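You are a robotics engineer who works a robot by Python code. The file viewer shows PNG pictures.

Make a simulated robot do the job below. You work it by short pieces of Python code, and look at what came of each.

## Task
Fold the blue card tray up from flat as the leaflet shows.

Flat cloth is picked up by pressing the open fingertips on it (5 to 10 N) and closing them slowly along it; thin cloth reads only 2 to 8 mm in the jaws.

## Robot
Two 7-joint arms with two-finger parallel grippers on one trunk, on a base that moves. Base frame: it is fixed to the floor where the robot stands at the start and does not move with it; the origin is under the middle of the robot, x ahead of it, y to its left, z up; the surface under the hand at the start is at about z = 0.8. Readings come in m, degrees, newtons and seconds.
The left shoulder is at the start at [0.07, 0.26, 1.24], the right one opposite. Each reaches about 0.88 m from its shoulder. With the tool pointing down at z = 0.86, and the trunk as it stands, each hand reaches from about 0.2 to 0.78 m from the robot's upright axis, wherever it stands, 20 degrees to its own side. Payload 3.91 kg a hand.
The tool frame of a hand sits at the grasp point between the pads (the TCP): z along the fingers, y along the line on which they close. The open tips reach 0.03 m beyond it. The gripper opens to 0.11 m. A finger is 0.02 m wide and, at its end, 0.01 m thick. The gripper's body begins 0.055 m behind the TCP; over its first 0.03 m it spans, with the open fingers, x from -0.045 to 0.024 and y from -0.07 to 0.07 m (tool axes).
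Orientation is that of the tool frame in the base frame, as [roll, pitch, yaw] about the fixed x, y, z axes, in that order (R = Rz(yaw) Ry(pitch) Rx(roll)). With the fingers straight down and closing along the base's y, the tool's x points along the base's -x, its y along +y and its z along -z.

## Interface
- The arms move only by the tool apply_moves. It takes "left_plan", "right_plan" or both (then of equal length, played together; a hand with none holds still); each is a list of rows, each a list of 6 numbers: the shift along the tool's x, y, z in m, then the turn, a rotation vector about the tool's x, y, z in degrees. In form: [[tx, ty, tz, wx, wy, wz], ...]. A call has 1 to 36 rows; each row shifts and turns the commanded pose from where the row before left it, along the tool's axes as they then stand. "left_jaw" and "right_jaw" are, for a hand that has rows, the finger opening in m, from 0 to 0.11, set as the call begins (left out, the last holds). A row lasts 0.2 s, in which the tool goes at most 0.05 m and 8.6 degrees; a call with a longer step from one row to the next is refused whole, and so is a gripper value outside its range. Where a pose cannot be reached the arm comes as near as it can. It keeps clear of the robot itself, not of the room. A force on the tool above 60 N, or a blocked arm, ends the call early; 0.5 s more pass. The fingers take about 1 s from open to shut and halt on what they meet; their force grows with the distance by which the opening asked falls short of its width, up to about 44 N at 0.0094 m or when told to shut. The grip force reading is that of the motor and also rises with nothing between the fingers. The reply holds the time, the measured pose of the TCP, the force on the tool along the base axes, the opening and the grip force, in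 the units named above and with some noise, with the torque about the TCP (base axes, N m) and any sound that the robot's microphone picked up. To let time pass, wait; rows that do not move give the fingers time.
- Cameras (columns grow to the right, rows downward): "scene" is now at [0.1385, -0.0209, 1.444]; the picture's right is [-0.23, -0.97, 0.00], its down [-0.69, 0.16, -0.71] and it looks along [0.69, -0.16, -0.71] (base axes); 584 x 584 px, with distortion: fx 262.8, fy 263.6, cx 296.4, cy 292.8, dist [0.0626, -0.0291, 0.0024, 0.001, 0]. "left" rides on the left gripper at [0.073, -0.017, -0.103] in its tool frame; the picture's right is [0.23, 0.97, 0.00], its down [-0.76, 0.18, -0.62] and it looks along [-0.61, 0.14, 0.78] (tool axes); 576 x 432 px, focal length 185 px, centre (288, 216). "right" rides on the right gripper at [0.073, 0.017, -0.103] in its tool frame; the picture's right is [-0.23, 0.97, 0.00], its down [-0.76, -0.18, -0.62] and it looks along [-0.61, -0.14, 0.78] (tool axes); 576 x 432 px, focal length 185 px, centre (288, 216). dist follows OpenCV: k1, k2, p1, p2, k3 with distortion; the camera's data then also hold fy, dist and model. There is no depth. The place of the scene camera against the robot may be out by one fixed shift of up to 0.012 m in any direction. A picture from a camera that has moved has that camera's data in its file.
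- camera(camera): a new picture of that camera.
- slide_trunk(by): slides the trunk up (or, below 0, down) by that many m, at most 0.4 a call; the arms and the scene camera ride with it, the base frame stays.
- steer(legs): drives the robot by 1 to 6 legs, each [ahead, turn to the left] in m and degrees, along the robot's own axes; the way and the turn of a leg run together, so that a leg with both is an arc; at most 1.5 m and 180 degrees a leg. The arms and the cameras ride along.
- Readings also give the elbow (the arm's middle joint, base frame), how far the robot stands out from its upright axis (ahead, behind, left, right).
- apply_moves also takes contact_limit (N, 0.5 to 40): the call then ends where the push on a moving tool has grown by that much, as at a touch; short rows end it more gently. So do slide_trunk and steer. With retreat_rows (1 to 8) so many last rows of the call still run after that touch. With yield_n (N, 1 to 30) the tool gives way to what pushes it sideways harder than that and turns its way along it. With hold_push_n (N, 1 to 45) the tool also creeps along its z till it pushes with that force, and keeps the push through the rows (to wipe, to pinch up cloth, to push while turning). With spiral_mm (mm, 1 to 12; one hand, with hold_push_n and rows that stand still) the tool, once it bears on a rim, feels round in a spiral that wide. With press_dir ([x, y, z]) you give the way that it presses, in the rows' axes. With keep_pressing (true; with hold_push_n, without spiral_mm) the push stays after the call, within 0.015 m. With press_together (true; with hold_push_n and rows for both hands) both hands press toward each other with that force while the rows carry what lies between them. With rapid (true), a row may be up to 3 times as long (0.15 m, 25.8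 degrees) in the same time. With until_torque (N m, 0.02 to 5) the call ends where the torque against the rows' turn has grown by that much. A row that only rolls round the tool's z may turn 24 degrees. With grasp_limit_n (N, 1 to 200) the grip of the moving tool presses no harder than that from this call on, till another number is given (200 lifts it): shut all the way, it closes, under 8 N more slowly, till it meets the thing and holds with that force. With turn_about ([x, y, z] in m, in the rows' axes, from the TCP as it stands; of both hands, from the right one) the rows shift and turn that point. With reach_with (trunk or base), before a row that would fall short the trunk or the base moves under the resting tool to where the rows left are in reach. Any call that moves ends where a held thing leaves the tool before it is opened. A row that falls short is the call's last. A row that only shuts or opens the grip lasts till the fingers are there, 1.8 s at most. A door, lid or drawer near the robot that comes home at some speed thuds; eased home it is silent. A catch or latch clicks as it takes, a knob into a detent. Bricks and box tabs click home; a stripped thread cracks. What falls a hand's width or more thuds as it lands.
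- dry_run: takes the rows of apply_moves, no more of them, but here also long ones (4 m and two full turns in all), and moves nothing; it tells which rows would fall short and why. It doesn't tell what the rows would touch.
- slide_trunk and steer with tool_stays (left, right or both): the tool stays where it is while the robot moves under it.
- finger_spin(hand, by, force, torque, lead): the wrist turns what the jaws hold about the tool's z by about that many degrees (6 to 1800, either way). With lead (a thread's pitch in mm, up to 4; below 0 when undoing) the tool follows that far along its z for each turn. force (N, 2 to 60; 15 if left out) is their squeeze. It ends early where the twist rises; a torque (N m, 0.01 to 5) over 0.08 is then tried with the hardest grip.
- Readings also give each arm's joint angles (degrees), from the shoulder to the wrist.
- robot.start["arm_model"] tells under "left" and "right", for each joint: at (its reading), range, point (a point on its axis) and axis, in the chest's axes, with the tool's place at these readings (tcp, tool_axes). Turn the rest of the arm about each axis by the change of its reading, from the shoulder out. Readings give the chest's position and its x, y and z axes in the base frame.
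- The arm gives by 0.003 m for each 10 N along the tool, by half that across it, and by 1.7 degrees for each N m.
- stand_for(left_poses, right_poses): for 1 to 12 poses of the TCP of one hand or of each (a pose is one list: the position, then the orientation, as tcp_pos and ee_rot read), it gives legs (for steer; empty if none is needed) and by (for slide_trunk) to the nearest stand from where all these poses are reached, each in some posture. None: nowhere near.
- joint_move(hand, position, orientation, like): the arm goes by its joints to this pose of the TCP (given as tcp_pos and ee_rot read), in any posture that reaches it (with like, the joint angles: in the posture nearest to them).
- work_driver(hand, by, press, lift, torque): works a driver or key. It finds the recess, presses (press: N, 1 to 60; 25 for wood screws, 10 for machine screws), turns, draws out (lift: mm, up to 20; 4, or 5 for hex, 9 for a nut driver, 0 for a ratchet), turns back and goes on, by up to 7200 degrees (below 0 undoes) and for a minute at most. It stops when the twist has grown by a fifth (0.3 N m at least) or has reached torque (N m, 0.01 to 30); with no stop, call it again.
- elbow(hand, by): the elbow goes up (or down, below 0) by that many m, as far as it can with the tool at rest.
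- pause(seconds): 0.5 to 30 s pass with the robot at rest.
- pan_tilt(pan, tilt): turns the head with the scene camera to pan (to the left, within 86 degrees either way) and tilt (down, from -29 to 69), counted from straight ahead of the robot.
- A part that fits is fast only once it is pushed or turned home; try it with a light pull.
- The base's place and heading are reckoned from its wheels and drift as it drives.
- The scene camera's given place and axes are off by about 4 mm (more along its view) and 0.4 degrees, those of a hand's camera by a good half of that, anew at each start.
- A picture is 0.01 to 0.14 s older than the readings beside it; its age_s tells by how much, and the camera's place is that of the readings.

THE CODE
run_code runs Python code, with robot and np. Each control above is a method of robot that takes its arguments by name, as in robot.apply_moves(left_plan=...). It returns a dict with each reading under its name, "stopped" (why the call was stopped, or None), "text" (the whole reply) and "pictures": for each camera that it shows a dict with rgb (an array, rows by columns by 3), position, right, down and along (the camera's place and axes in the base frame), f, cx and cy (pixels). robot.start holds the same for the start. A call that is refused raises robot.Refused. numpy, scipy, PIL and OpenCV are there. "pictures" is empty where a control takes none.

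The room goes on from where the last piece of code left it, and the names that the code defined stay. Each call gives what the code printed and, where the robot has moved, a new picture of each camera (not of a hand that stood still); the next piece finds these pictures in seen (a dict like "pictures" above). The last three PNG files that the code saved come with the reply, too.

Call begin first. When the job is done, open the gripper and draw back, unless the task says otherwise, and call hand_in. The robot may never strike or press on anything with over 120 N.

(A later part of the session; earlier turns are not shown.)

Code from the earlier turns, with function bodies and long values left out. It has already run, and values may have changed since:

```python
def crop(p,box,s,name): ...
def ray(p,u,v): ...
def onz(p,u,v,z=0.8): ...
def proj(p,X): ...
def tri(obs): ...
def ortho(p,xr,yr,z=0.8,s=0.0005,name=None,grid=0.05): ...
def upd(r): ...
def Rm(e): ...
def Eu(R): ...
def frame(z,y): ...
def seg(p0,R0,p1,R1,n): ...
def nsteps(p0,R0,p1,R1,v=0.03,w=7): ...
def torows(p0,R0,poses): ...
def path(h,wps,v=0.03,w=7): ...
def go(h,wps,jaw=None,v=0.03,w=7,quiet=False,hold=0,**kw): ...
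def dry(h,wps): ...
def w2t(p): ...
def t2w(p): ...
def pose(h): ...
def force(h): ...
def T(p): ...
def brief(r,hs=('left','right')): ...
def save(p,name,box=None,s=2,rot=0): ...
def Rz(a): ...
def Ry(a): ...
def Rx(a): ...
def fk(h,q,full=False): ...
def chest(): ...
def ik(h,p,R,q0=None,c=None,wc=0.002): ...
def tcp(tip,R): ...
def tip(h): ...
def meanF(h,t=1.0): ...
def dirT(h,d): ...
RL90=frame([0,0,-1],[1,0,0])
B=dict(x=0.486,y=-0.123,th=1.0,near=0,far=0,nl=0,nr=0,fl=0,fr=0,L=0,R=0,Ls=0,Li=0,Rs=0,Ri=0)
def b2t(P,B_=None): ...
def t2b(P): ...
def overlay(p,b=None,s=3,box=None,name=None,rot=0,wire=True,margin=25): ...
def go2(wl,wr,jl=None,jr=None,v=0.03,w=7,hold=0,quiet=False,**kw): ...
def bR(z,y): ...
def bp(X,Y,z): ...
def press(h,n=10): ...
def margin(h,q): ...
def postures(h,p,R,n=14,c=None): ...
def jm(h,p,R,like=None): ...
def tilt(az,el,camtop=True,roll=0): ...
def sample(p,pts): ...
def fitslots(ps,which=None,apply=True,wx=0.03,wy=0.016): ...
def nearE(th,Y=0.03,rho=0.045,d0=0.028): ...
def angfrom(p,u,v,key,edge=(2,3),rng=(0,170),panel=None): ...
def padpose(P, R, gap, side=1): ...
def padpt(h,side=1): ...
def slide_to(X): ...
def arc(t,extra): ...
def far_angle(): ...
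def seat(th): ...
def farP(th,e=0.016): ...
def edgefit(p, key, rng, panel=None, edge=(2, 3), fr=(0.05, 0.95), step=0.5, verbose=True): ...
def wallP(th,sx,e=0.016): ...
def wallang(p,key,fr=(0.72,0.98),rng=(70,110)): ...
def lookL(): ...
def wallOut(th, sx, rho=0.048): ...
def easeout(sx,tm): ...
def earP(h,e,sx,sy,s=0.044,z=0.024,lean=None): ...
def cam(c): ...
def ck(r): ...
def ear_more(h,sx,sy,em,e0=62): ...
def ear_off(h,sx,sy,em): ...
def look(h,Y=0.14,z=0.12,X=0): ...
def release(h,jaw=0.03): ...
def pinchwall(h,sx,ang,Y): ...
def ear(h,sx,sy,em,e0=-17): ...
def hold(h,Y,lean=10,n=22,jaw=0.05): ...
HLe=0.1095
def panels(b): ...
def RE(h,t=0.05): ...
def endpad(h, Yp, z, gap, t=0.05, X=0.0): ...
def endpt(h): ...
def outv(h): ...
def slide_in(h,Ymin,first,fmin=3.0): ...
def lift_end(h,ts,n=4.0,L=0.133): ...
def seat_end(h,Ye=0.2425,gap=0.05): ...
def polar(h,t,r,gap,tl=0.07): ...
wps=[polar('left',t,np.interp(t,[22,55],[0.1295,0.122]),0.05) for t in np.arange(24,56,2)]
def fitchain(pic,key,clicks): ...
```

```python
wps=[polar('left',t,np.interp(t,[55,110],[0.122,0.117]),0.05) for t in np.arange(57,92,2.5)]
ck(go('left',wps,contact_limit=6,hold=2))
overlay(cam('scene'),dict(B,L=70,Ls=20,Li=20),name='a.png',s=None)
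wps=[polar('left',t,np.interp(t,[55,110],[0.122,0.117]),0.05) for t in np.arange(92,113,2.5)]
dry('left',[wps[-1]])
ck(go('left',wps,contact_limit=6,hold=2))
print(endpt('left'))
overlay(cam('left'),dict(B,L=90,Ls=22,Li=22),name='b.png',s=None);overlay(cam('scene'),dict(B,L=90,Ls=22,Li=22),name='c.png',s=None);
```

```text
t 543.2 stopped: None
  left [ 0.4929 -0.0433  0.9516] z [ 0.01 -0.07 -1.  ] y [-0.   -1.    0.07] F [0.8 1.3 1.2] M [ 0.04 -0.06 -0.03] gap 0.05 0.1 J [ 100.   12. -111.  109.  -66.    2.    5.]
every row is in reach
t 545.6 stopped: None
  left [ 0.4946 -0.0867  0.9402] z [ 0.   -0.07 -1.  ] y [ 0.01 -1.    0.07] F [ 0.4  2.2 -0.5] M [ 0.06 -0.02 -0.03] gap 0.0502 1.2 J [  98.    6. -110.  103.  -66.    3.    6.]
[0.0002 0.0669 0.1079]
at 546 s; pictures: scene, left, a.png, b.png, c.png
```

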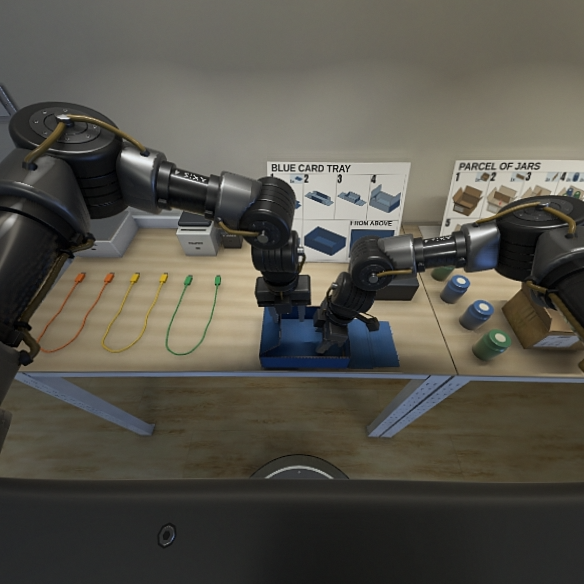

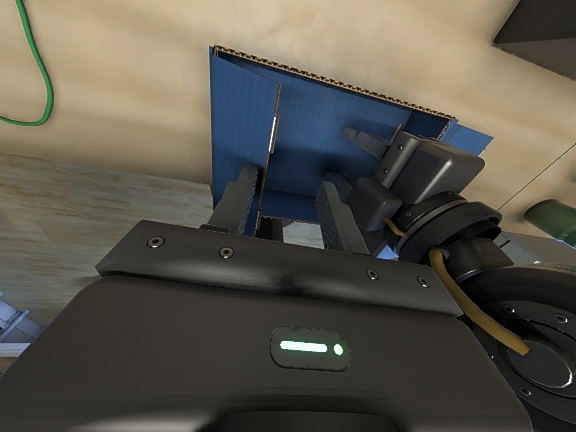

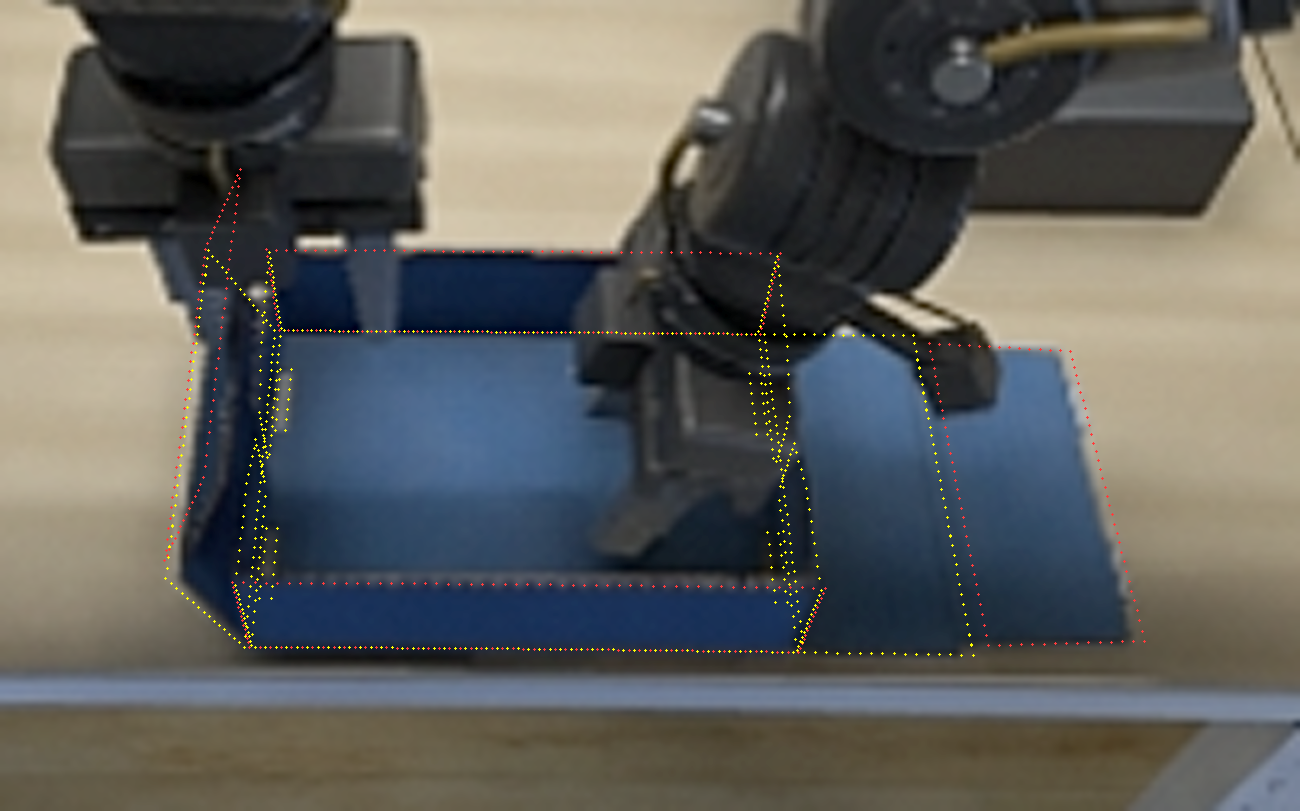

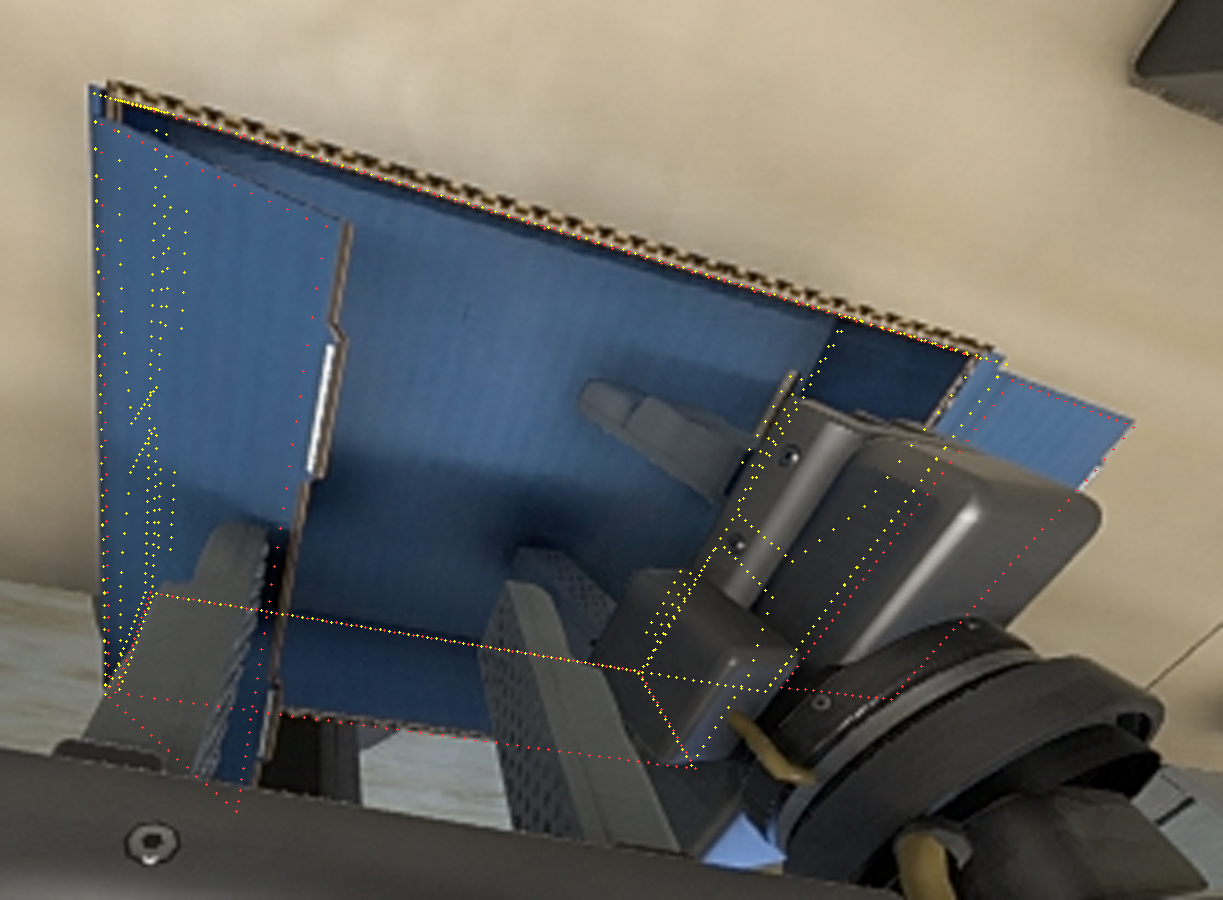

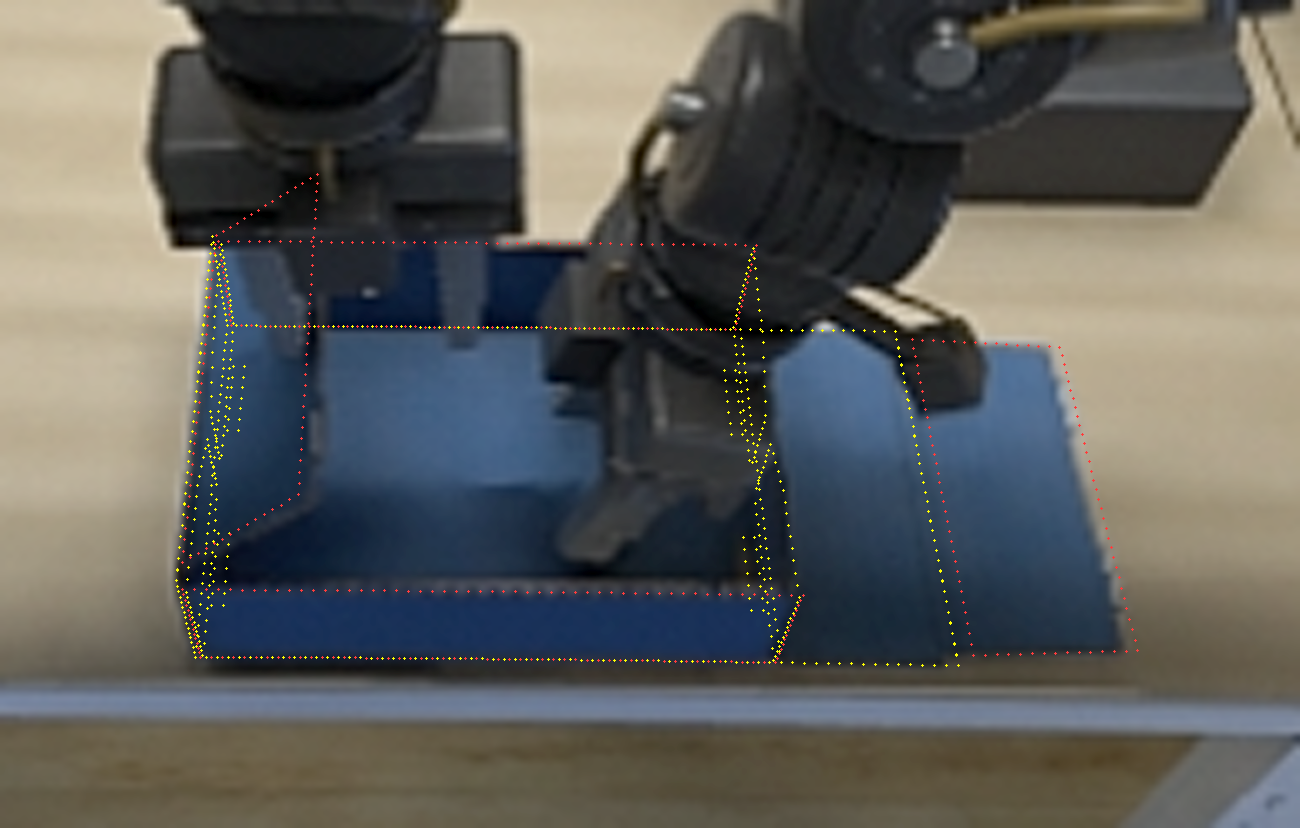

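```python
wps=[polar('left',t,np.interp(t,[55,110],[0.125,0.119]),0.05) for t in np.arange(108,52,-4)]
go('left',wps,hold=1)
go('left',[(pose('left')[0]+[0,0.004,0.06],None)],hold=2)
overlay(cam('left'),dict(B,L=56,Ls=10,Li=10),name='b.png',s=None);overlay(cam('scene'),dict(B,L=56,Ls=10,Li=10),name='c.png',s=None);
```

```text
t 549.0 stopped: None
  left [0.4953 0.0245 0.9358] z [-0.01 -0.07 -1.  ] y [ 0.01 -1.    0.07] F [-0.3 -0.4  0.8] M [-0.    0.04  0.02] gap 0.0498 0.0 J [  99.   22. -113.  112.  -65.    1.   -2.]
t 550.1 stopped: None
  left [0.4923 0.0274 0.9941] z [-0.01 -0.07 -1.  ] y [ 0.01 -1.    0.07] F [-0.8  0.7 -0.8] M [-0.03 -0.01 -0.02] gap 0.0498 0.0 J [ 106.   23. -111.  116.  -67.    8.    1.]
at 550 s; pictures: scene, left, b.png, c.png
```

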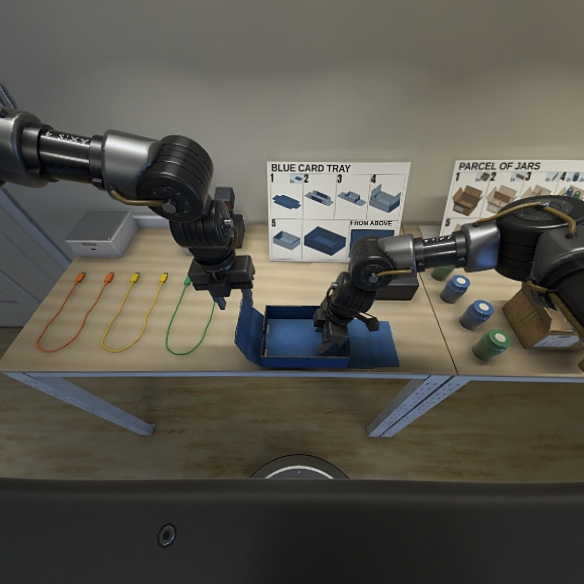

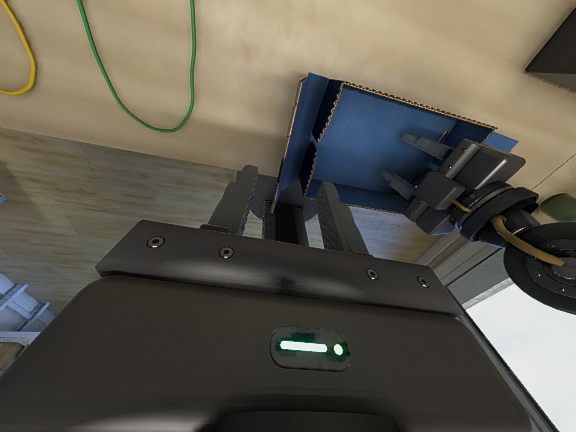

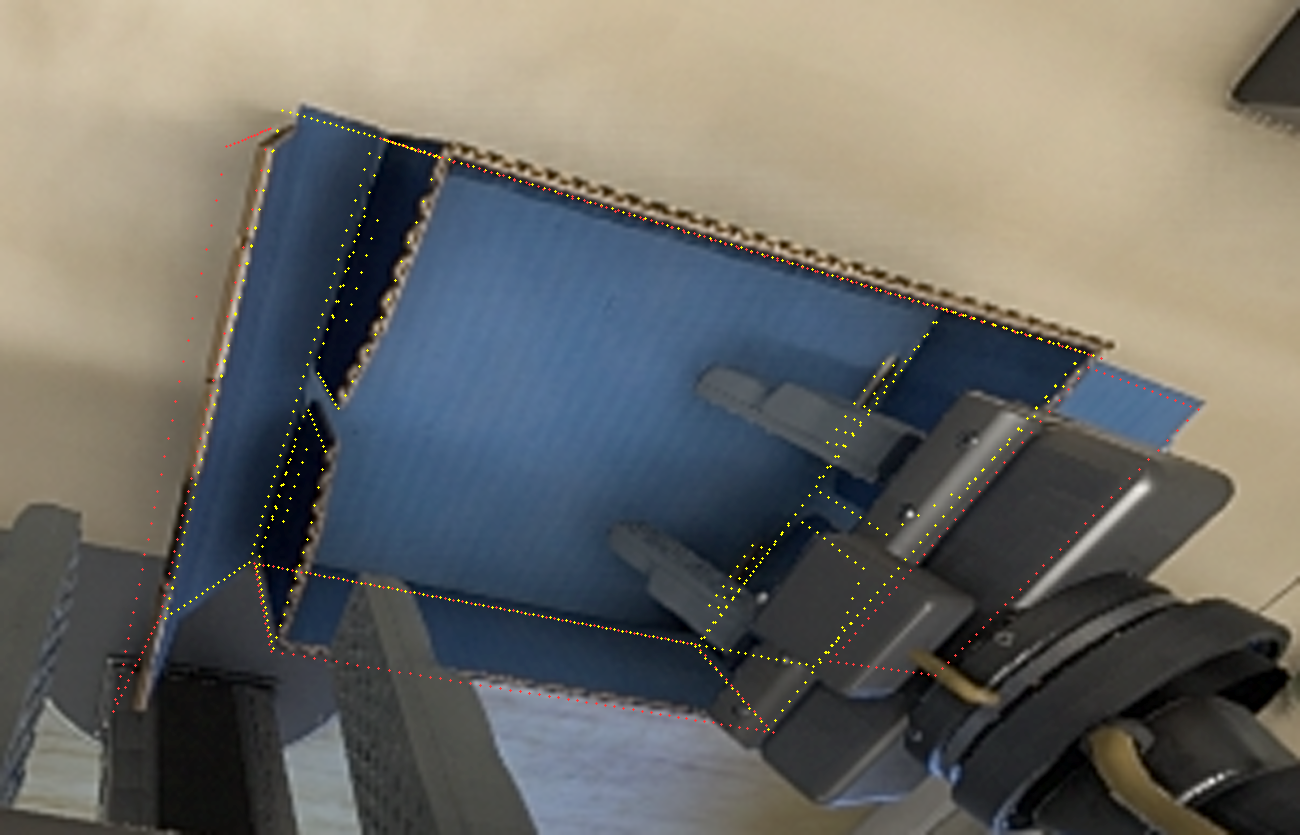

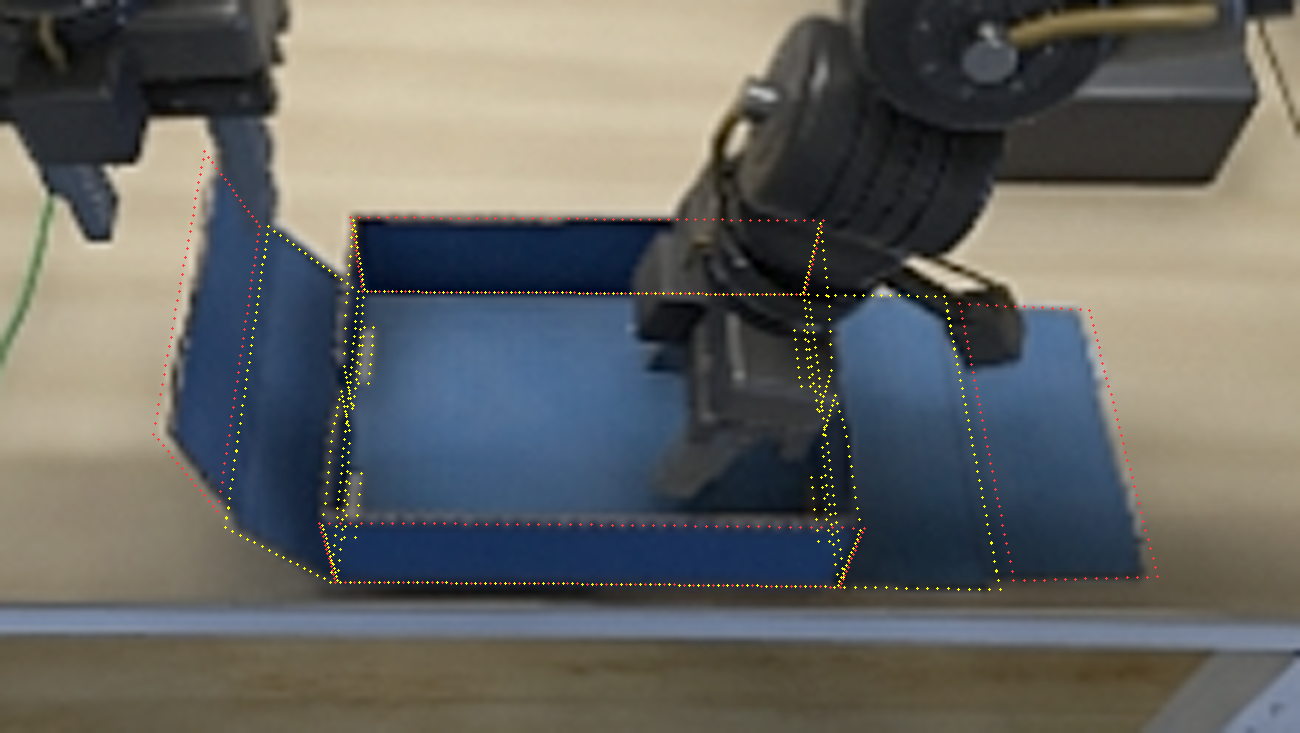

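```python
B.update(L=60,Ls=9,Li=9)
p,R=pose('right')
go('right',[(p+[0,-0.005,0.05],None),(p+[0,-0.03,0.12],None)],quiet=True)
pr=look('right',Y=0.16,z=0.13)
overlay(pr,name='a.png',s=5,box=(170,20,400,240))
go('left',[(tcp(bp(0,0.10,0.17),RL90),RL90),(tcp(bp(0,0.035,0.15),RL90),RL90)],quiet=True)
hold('left',0.035,lean=3,n=28)
overlay(cam('scene'),name='b.png',s=None,margin=35);
```

```text
t 564.0 stopped: None
  left [ 0.4934 -0.0926  0.8328] z [ 0.   -0.05 -1.  ] y [ 1. -0.  0.] F [-1.5  1.8 28.6] M [0.34 0.19 0.04] gap 0.05 0.4 J [  88.    1. -118.   93.  -59.   -4.   90.]
at 564 s; pictures: scene, right, left, a.png, b.png
```

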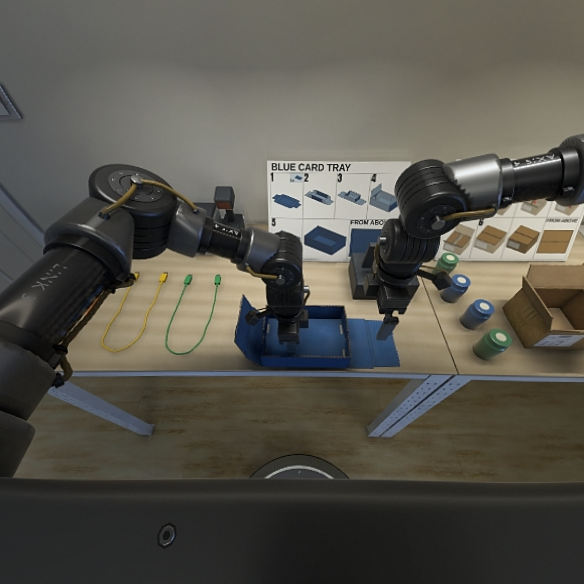

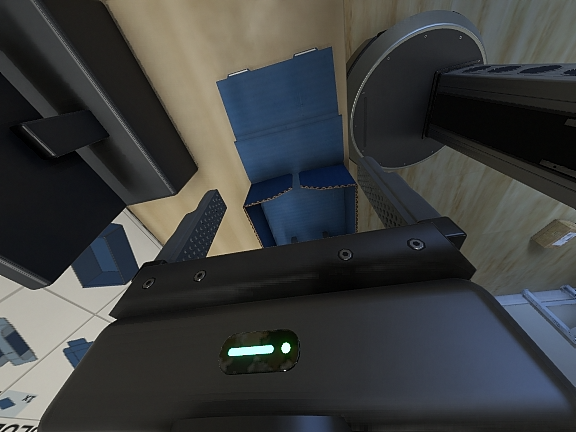

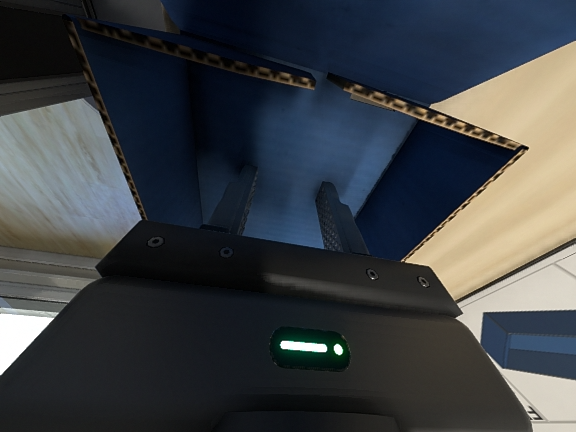

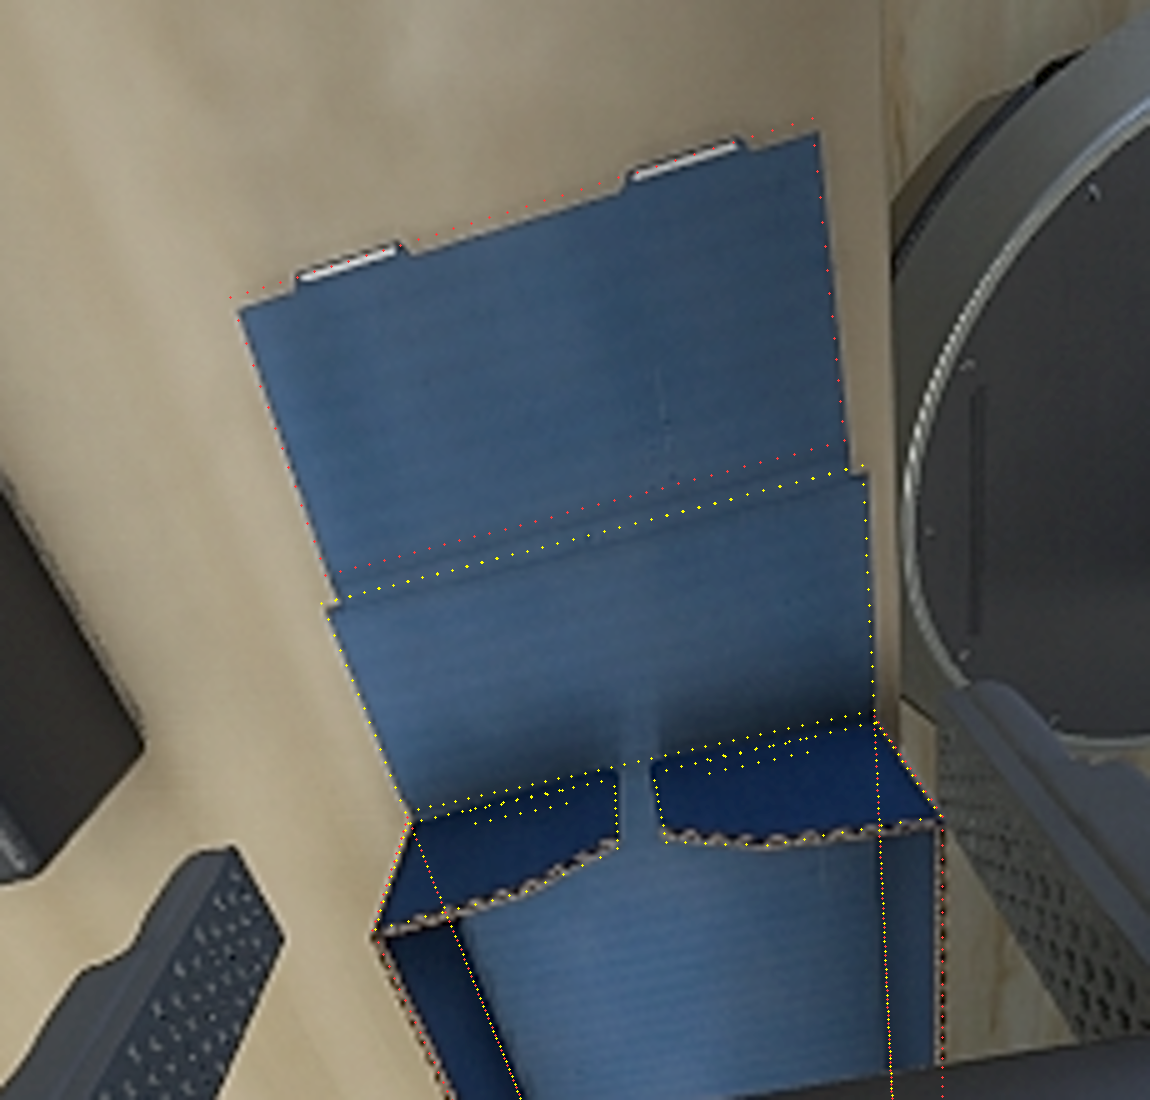

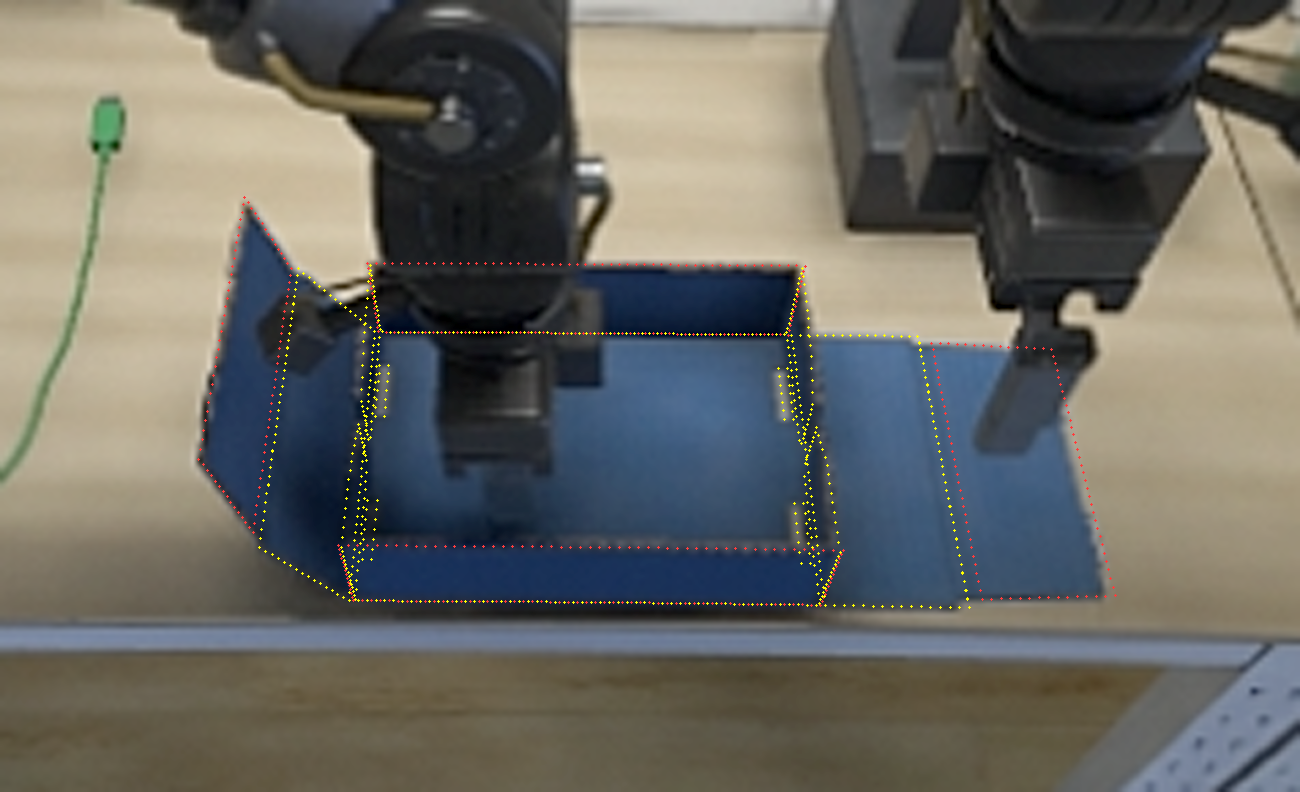

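```python
h='right'
go(h,[endpad(h,0.248,0.12,0.05,0.07)],jaw=0.05,hold=1)
print(seat_end(h,0.2405))
overlay(cam(h),name='a.png',s=5,box=(150,70,400,260))
```

```text
t 567.7 stopped: None
  right [ 0.4985 -0.3554  0.9544] z [-0.    0.07 -1.  ] y [-0.   -1.   -0.07] F [0.2 0.5 0.3] M [ 0.01 -0.01  0.03] gap 0.0505 0.0 J [ 105.   36. -119.  117.  -63.    3.  -10.]
[-0.      0.2483  0.001 ]
[-0.0011  0.2394  0.0006] [-0.7 -0.   0.4] 0.0508 0.2
[-0.0011  0.2393  0.0005] [ 1.7 -1.5  2.7] 0.0509 0.5
[-0.0024  0.2367 -0.0004] [-0.9 -2.3  0.8] 0.051 1.2
[-0.0024  0.2366 -0.0004] [-0.1 -6.3  1.7] 0.0513 2.4
True
at 580 s; pictures: scene, right, a.png
```

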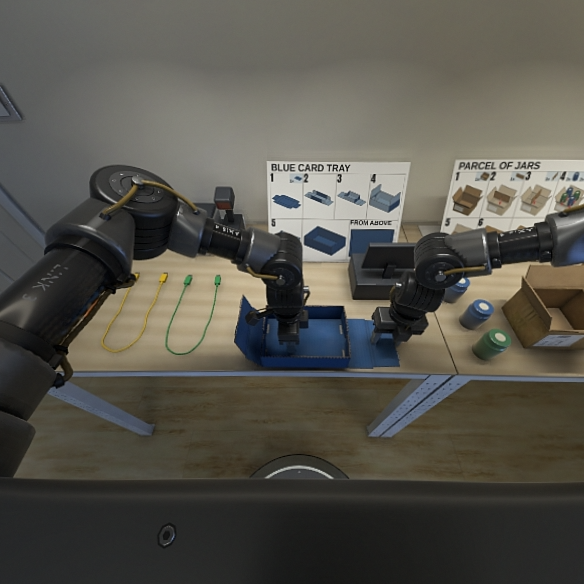

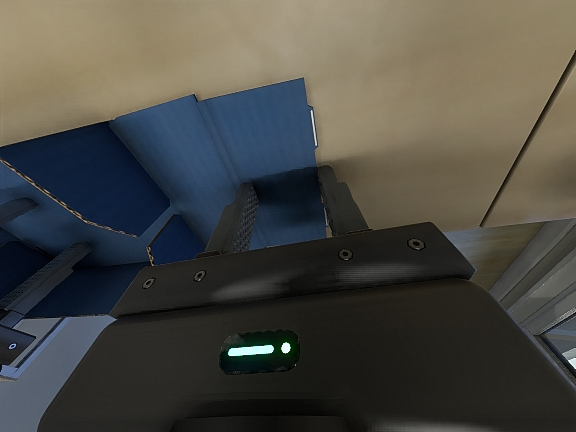

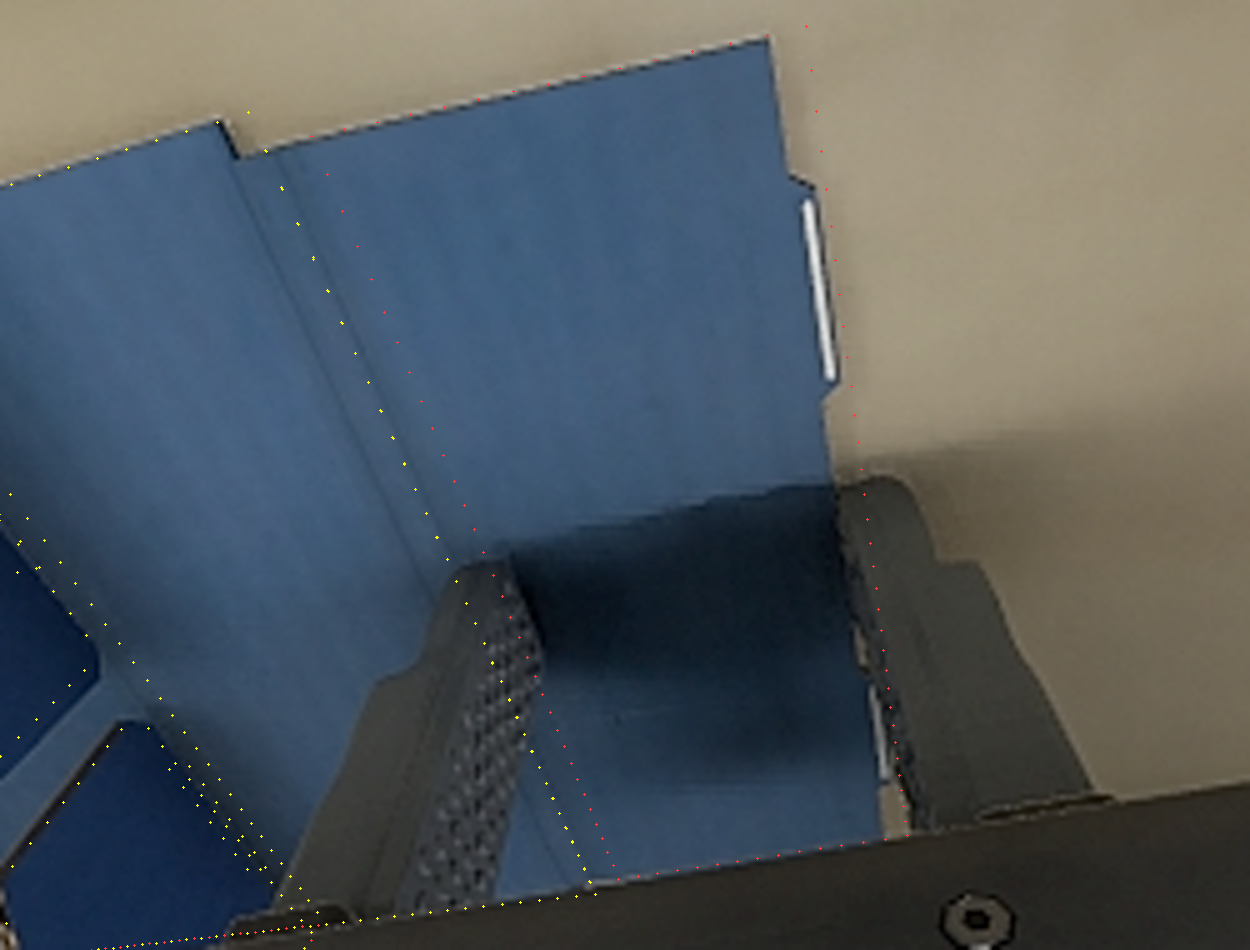

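```python
yL=B['y'];yR=yL+0.005;B['y']=yR
ok=lift_end(h,[0,4,8,12,17,22],5.5);print(ok)
overlay(cam(h),dict(B,R=13,Rs=10,Ri=10),name='a.png',s=None);
```

```text
4 [-0.0017  0.2404  0.0088] r 0.1312 [-0.7 -4.3 -0.1]
8 [-0.0016  0.2413  0.0174] r 0.1329 [-0.3 -5.3  0.6]
12 [-0.0007  0.2386  0.0278] r 0.1321 [-1.  -4.2  0.7]
17 [-0.0022  0.2355  0.0374] r 0.1315 [-0.2 -3.4  0.6]
22 [-0.0008  0.2235  0.0502] r 0.1246 [-0.6  0.6  0.1]
False
at 587 s; pictures: scene, right, a.png
```

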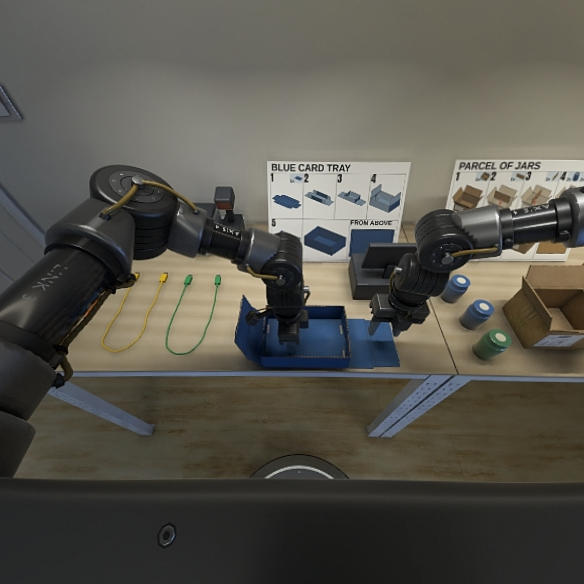

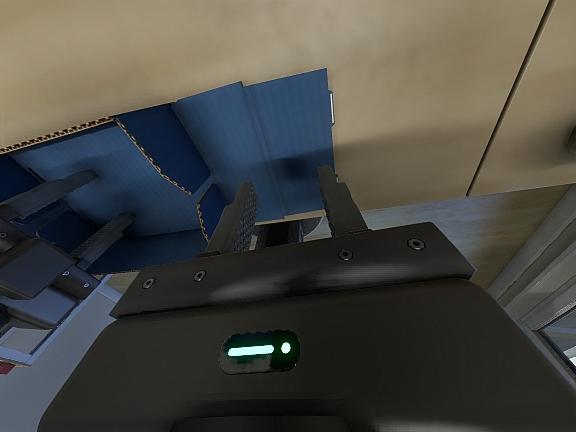

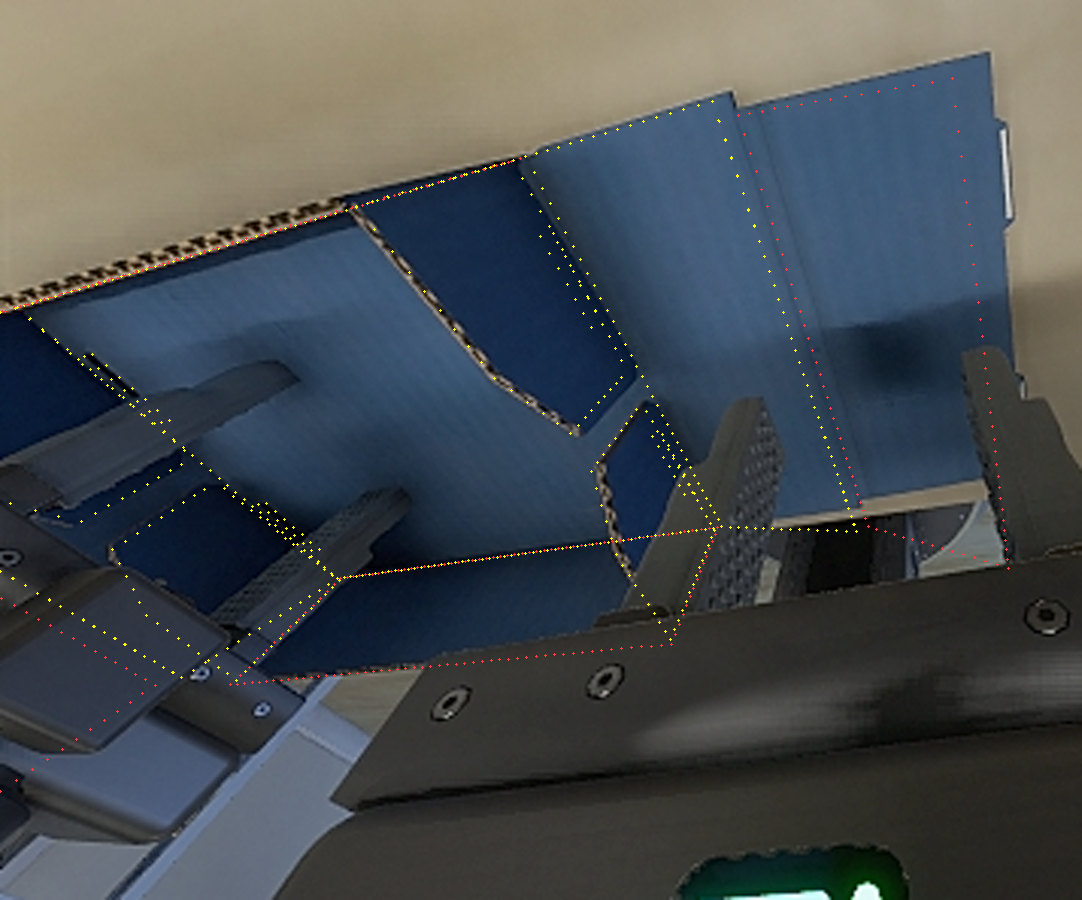

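```python
print(seat_end(h,0.2425))
ok=lift_end(h,[0,4,8,12,17,22],5.0);print(ok)
overlay(cam(h),dict(B,R=13,Rs=10,Ri=10),name='a.png',s=None);
```

```text
[ 0.0001  0.2495 -0.0006]
[-0.0002  0.2417 -0.0002] [-1.   1.   1.7] 0.0503 0.1
[-0.0002  0.2415 -0.0001] [-2.2 -2.   2.5] 0.0506 1.0
[-0.0017  0.2413  0.0003] [-1.7 -6.7  3.6] 0.0511 2.7
True
4 [-0.0018  0.2417  0.0086] r 0.1325 [ 0.5 -4.9  0. ]
8 [0.0001 0.2405 0.0179] r 0.1322 [-0.6 -3.6  0. ]
12 [-0.0011  0.2391  0.0237] r 0.1317 [-1.1 -4.7 -0.3]
17 [-0.0004  0.2356  0.0377] r 0.1316 [-0.8 -2.8  1.4]
22 [-0.0003  0.226   0.0489] r 0.1263 [-0.3 -0.2 -0.2]
True
at 605 s; pictures: scene, a.png
```

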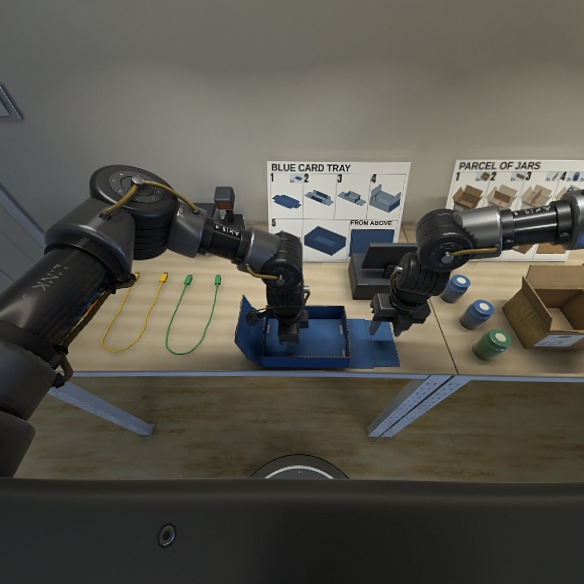

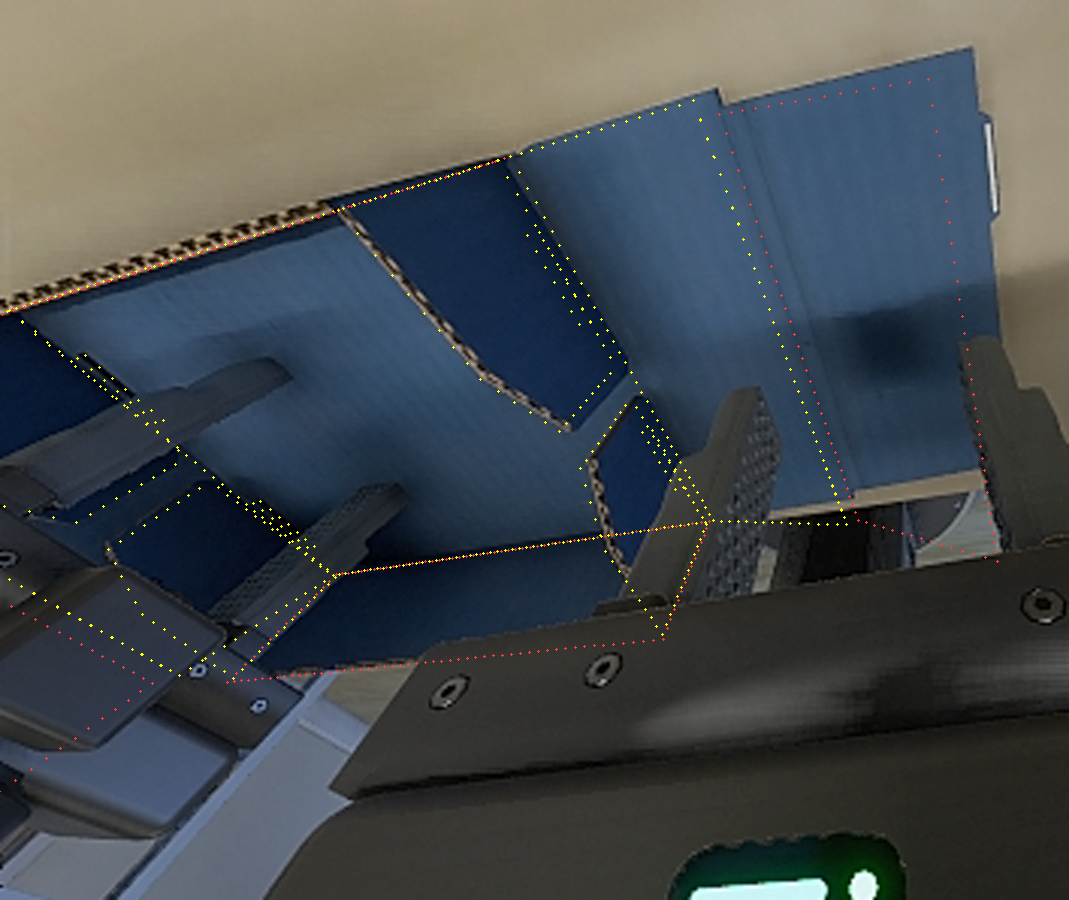

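```python
print(seat_end(h,0.2425))
ok=lift_end(h,[0,4,8,11,14],5.0);print(ok)
lift_end(h,[14,11,8,5],3.0)
p,R=pose(h)
go(h,[(p+outv(h)*0.009,None)],v=0.002,hold=2)
overlay(cam(h),dict(B,R=4,Rs=1,Ri=1),name='a.png',s=None);
```

```text
[-0.0003  0.2497  0.0002]
[-0.0009  0.2428  0.0005] [0.5 0.2 1.8] 0.0505 0.0
[0.0014 0.2416 0.0003] [ 1.3 -3.8  1.4] 0.0513 1.9
True
4 [-0.001   0.2415  0.0086] r 0.1323 [-0.9 -3.   0.8]
8 [-0.0004  0.2403  0.0181] r 0.132 [ 0.6 -6.2  1. ]
11 [-0.      0.2395  0.0259] r 0.1326 [-1.4 -3.8 -0.6]
14 [-0.0001  0.2377  0.0311] r 0.1319 [ 0.7 -5.   0.3]
True
11 [-0.0003  0.2387  0.0259] r 0.1318 [ 0.4 -5.2  0.7]
8 [-0.0004  0.24    0.0178] r 0.1317 [-0.3 -3.5  0.1]
5 [-0.0009  0.2406  0.0115] r 0.1316 [-0.6 -3.9  0.9]
t 623.8 stopped: None
  right [ 0.4949 -0.3492  0.8427] z [ 0.    0.07 -1.  ] y [ 0.01 -1.   -0.07] F [ 0.5 -0.6  0.6] M [-0.    0.01  0.02] gap 0.0505 0.1 J [  88.   34. -118.  108.  -59.   -9.  -18.]
at 624 s; pictures: scene, right, a.png
```

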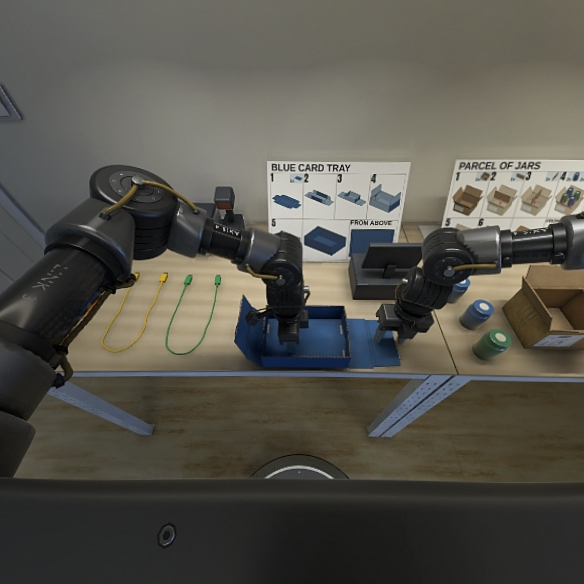

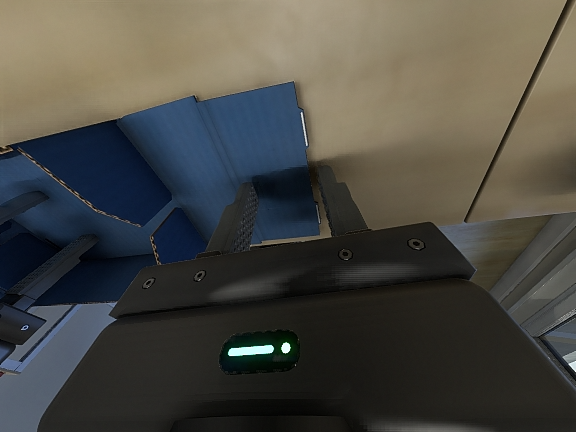

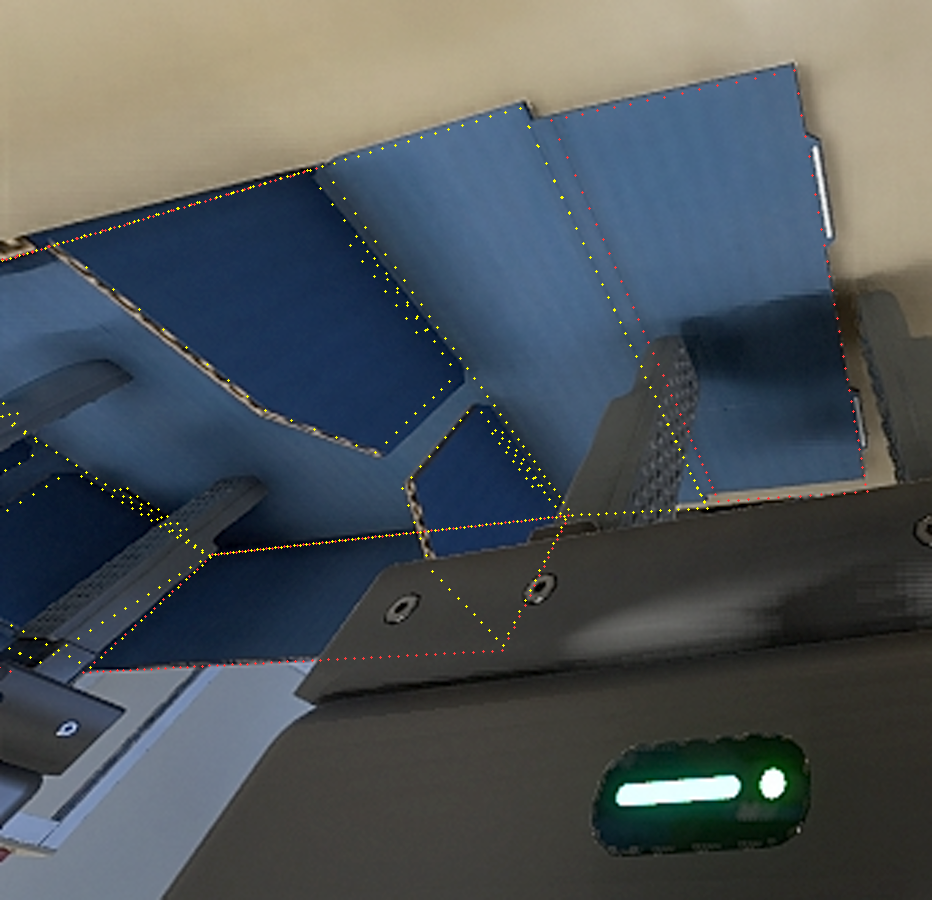

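```python
go(h,[endpad(h,0.249,0.012,0.05,0.17)],v=0.005,hold=1,quiet=True)
go(h,[endpad(h,0.249,-0.004,0.05,0.17)],v=0.0015,contact_limit=2.5,quiet=True);print(endpt(h))
print(slide_in(h,0.236,0.2415,2.5))
overlay(cam(h),dict(B,R=3,Rs=1,Ri=1),name='a.png',s=None)
ok=lift_end(h,[2,6,10,14,18,23],4.5);print(ok)
overlay(cam(h),dict(B,R=14,Rs=10,Ri=10),name='b.png',s=None);
```

```text
[0.0026 0.2487 0.0011]
[0.0019 0.2409 0.0014] [1.8 0.1 3.2] 0.0505 0.0
[0.0005 0.2416 0.0013] [-1.2 -0.8  3. ] 0.0508 0.1
[0.0019 0.2411 0.0017] [-0.4 -7.   1.7] 0.0511 3.3
True
6 [0.0003 0.2413 0.0086] r 0.132 [-1.  -3.4  0.4]
10 [0.0003 0.2393 0.0192] r 0.1312 [-0.4 -3.8 -0.5]
14 [0.0009 0.2375 0.0294] r 0.1314 [-0.9 -3.3  0.8]
18 [0.001  0.235  0.0369] r 0.1308 [-0.8 -2.7  0.7]
23 [0.0009 0.23   0.049 ] r 0.1301 [ 0.1 -2.5  1. ]
True
at 640 s; pictures: scene, right, a.png, b.png
```

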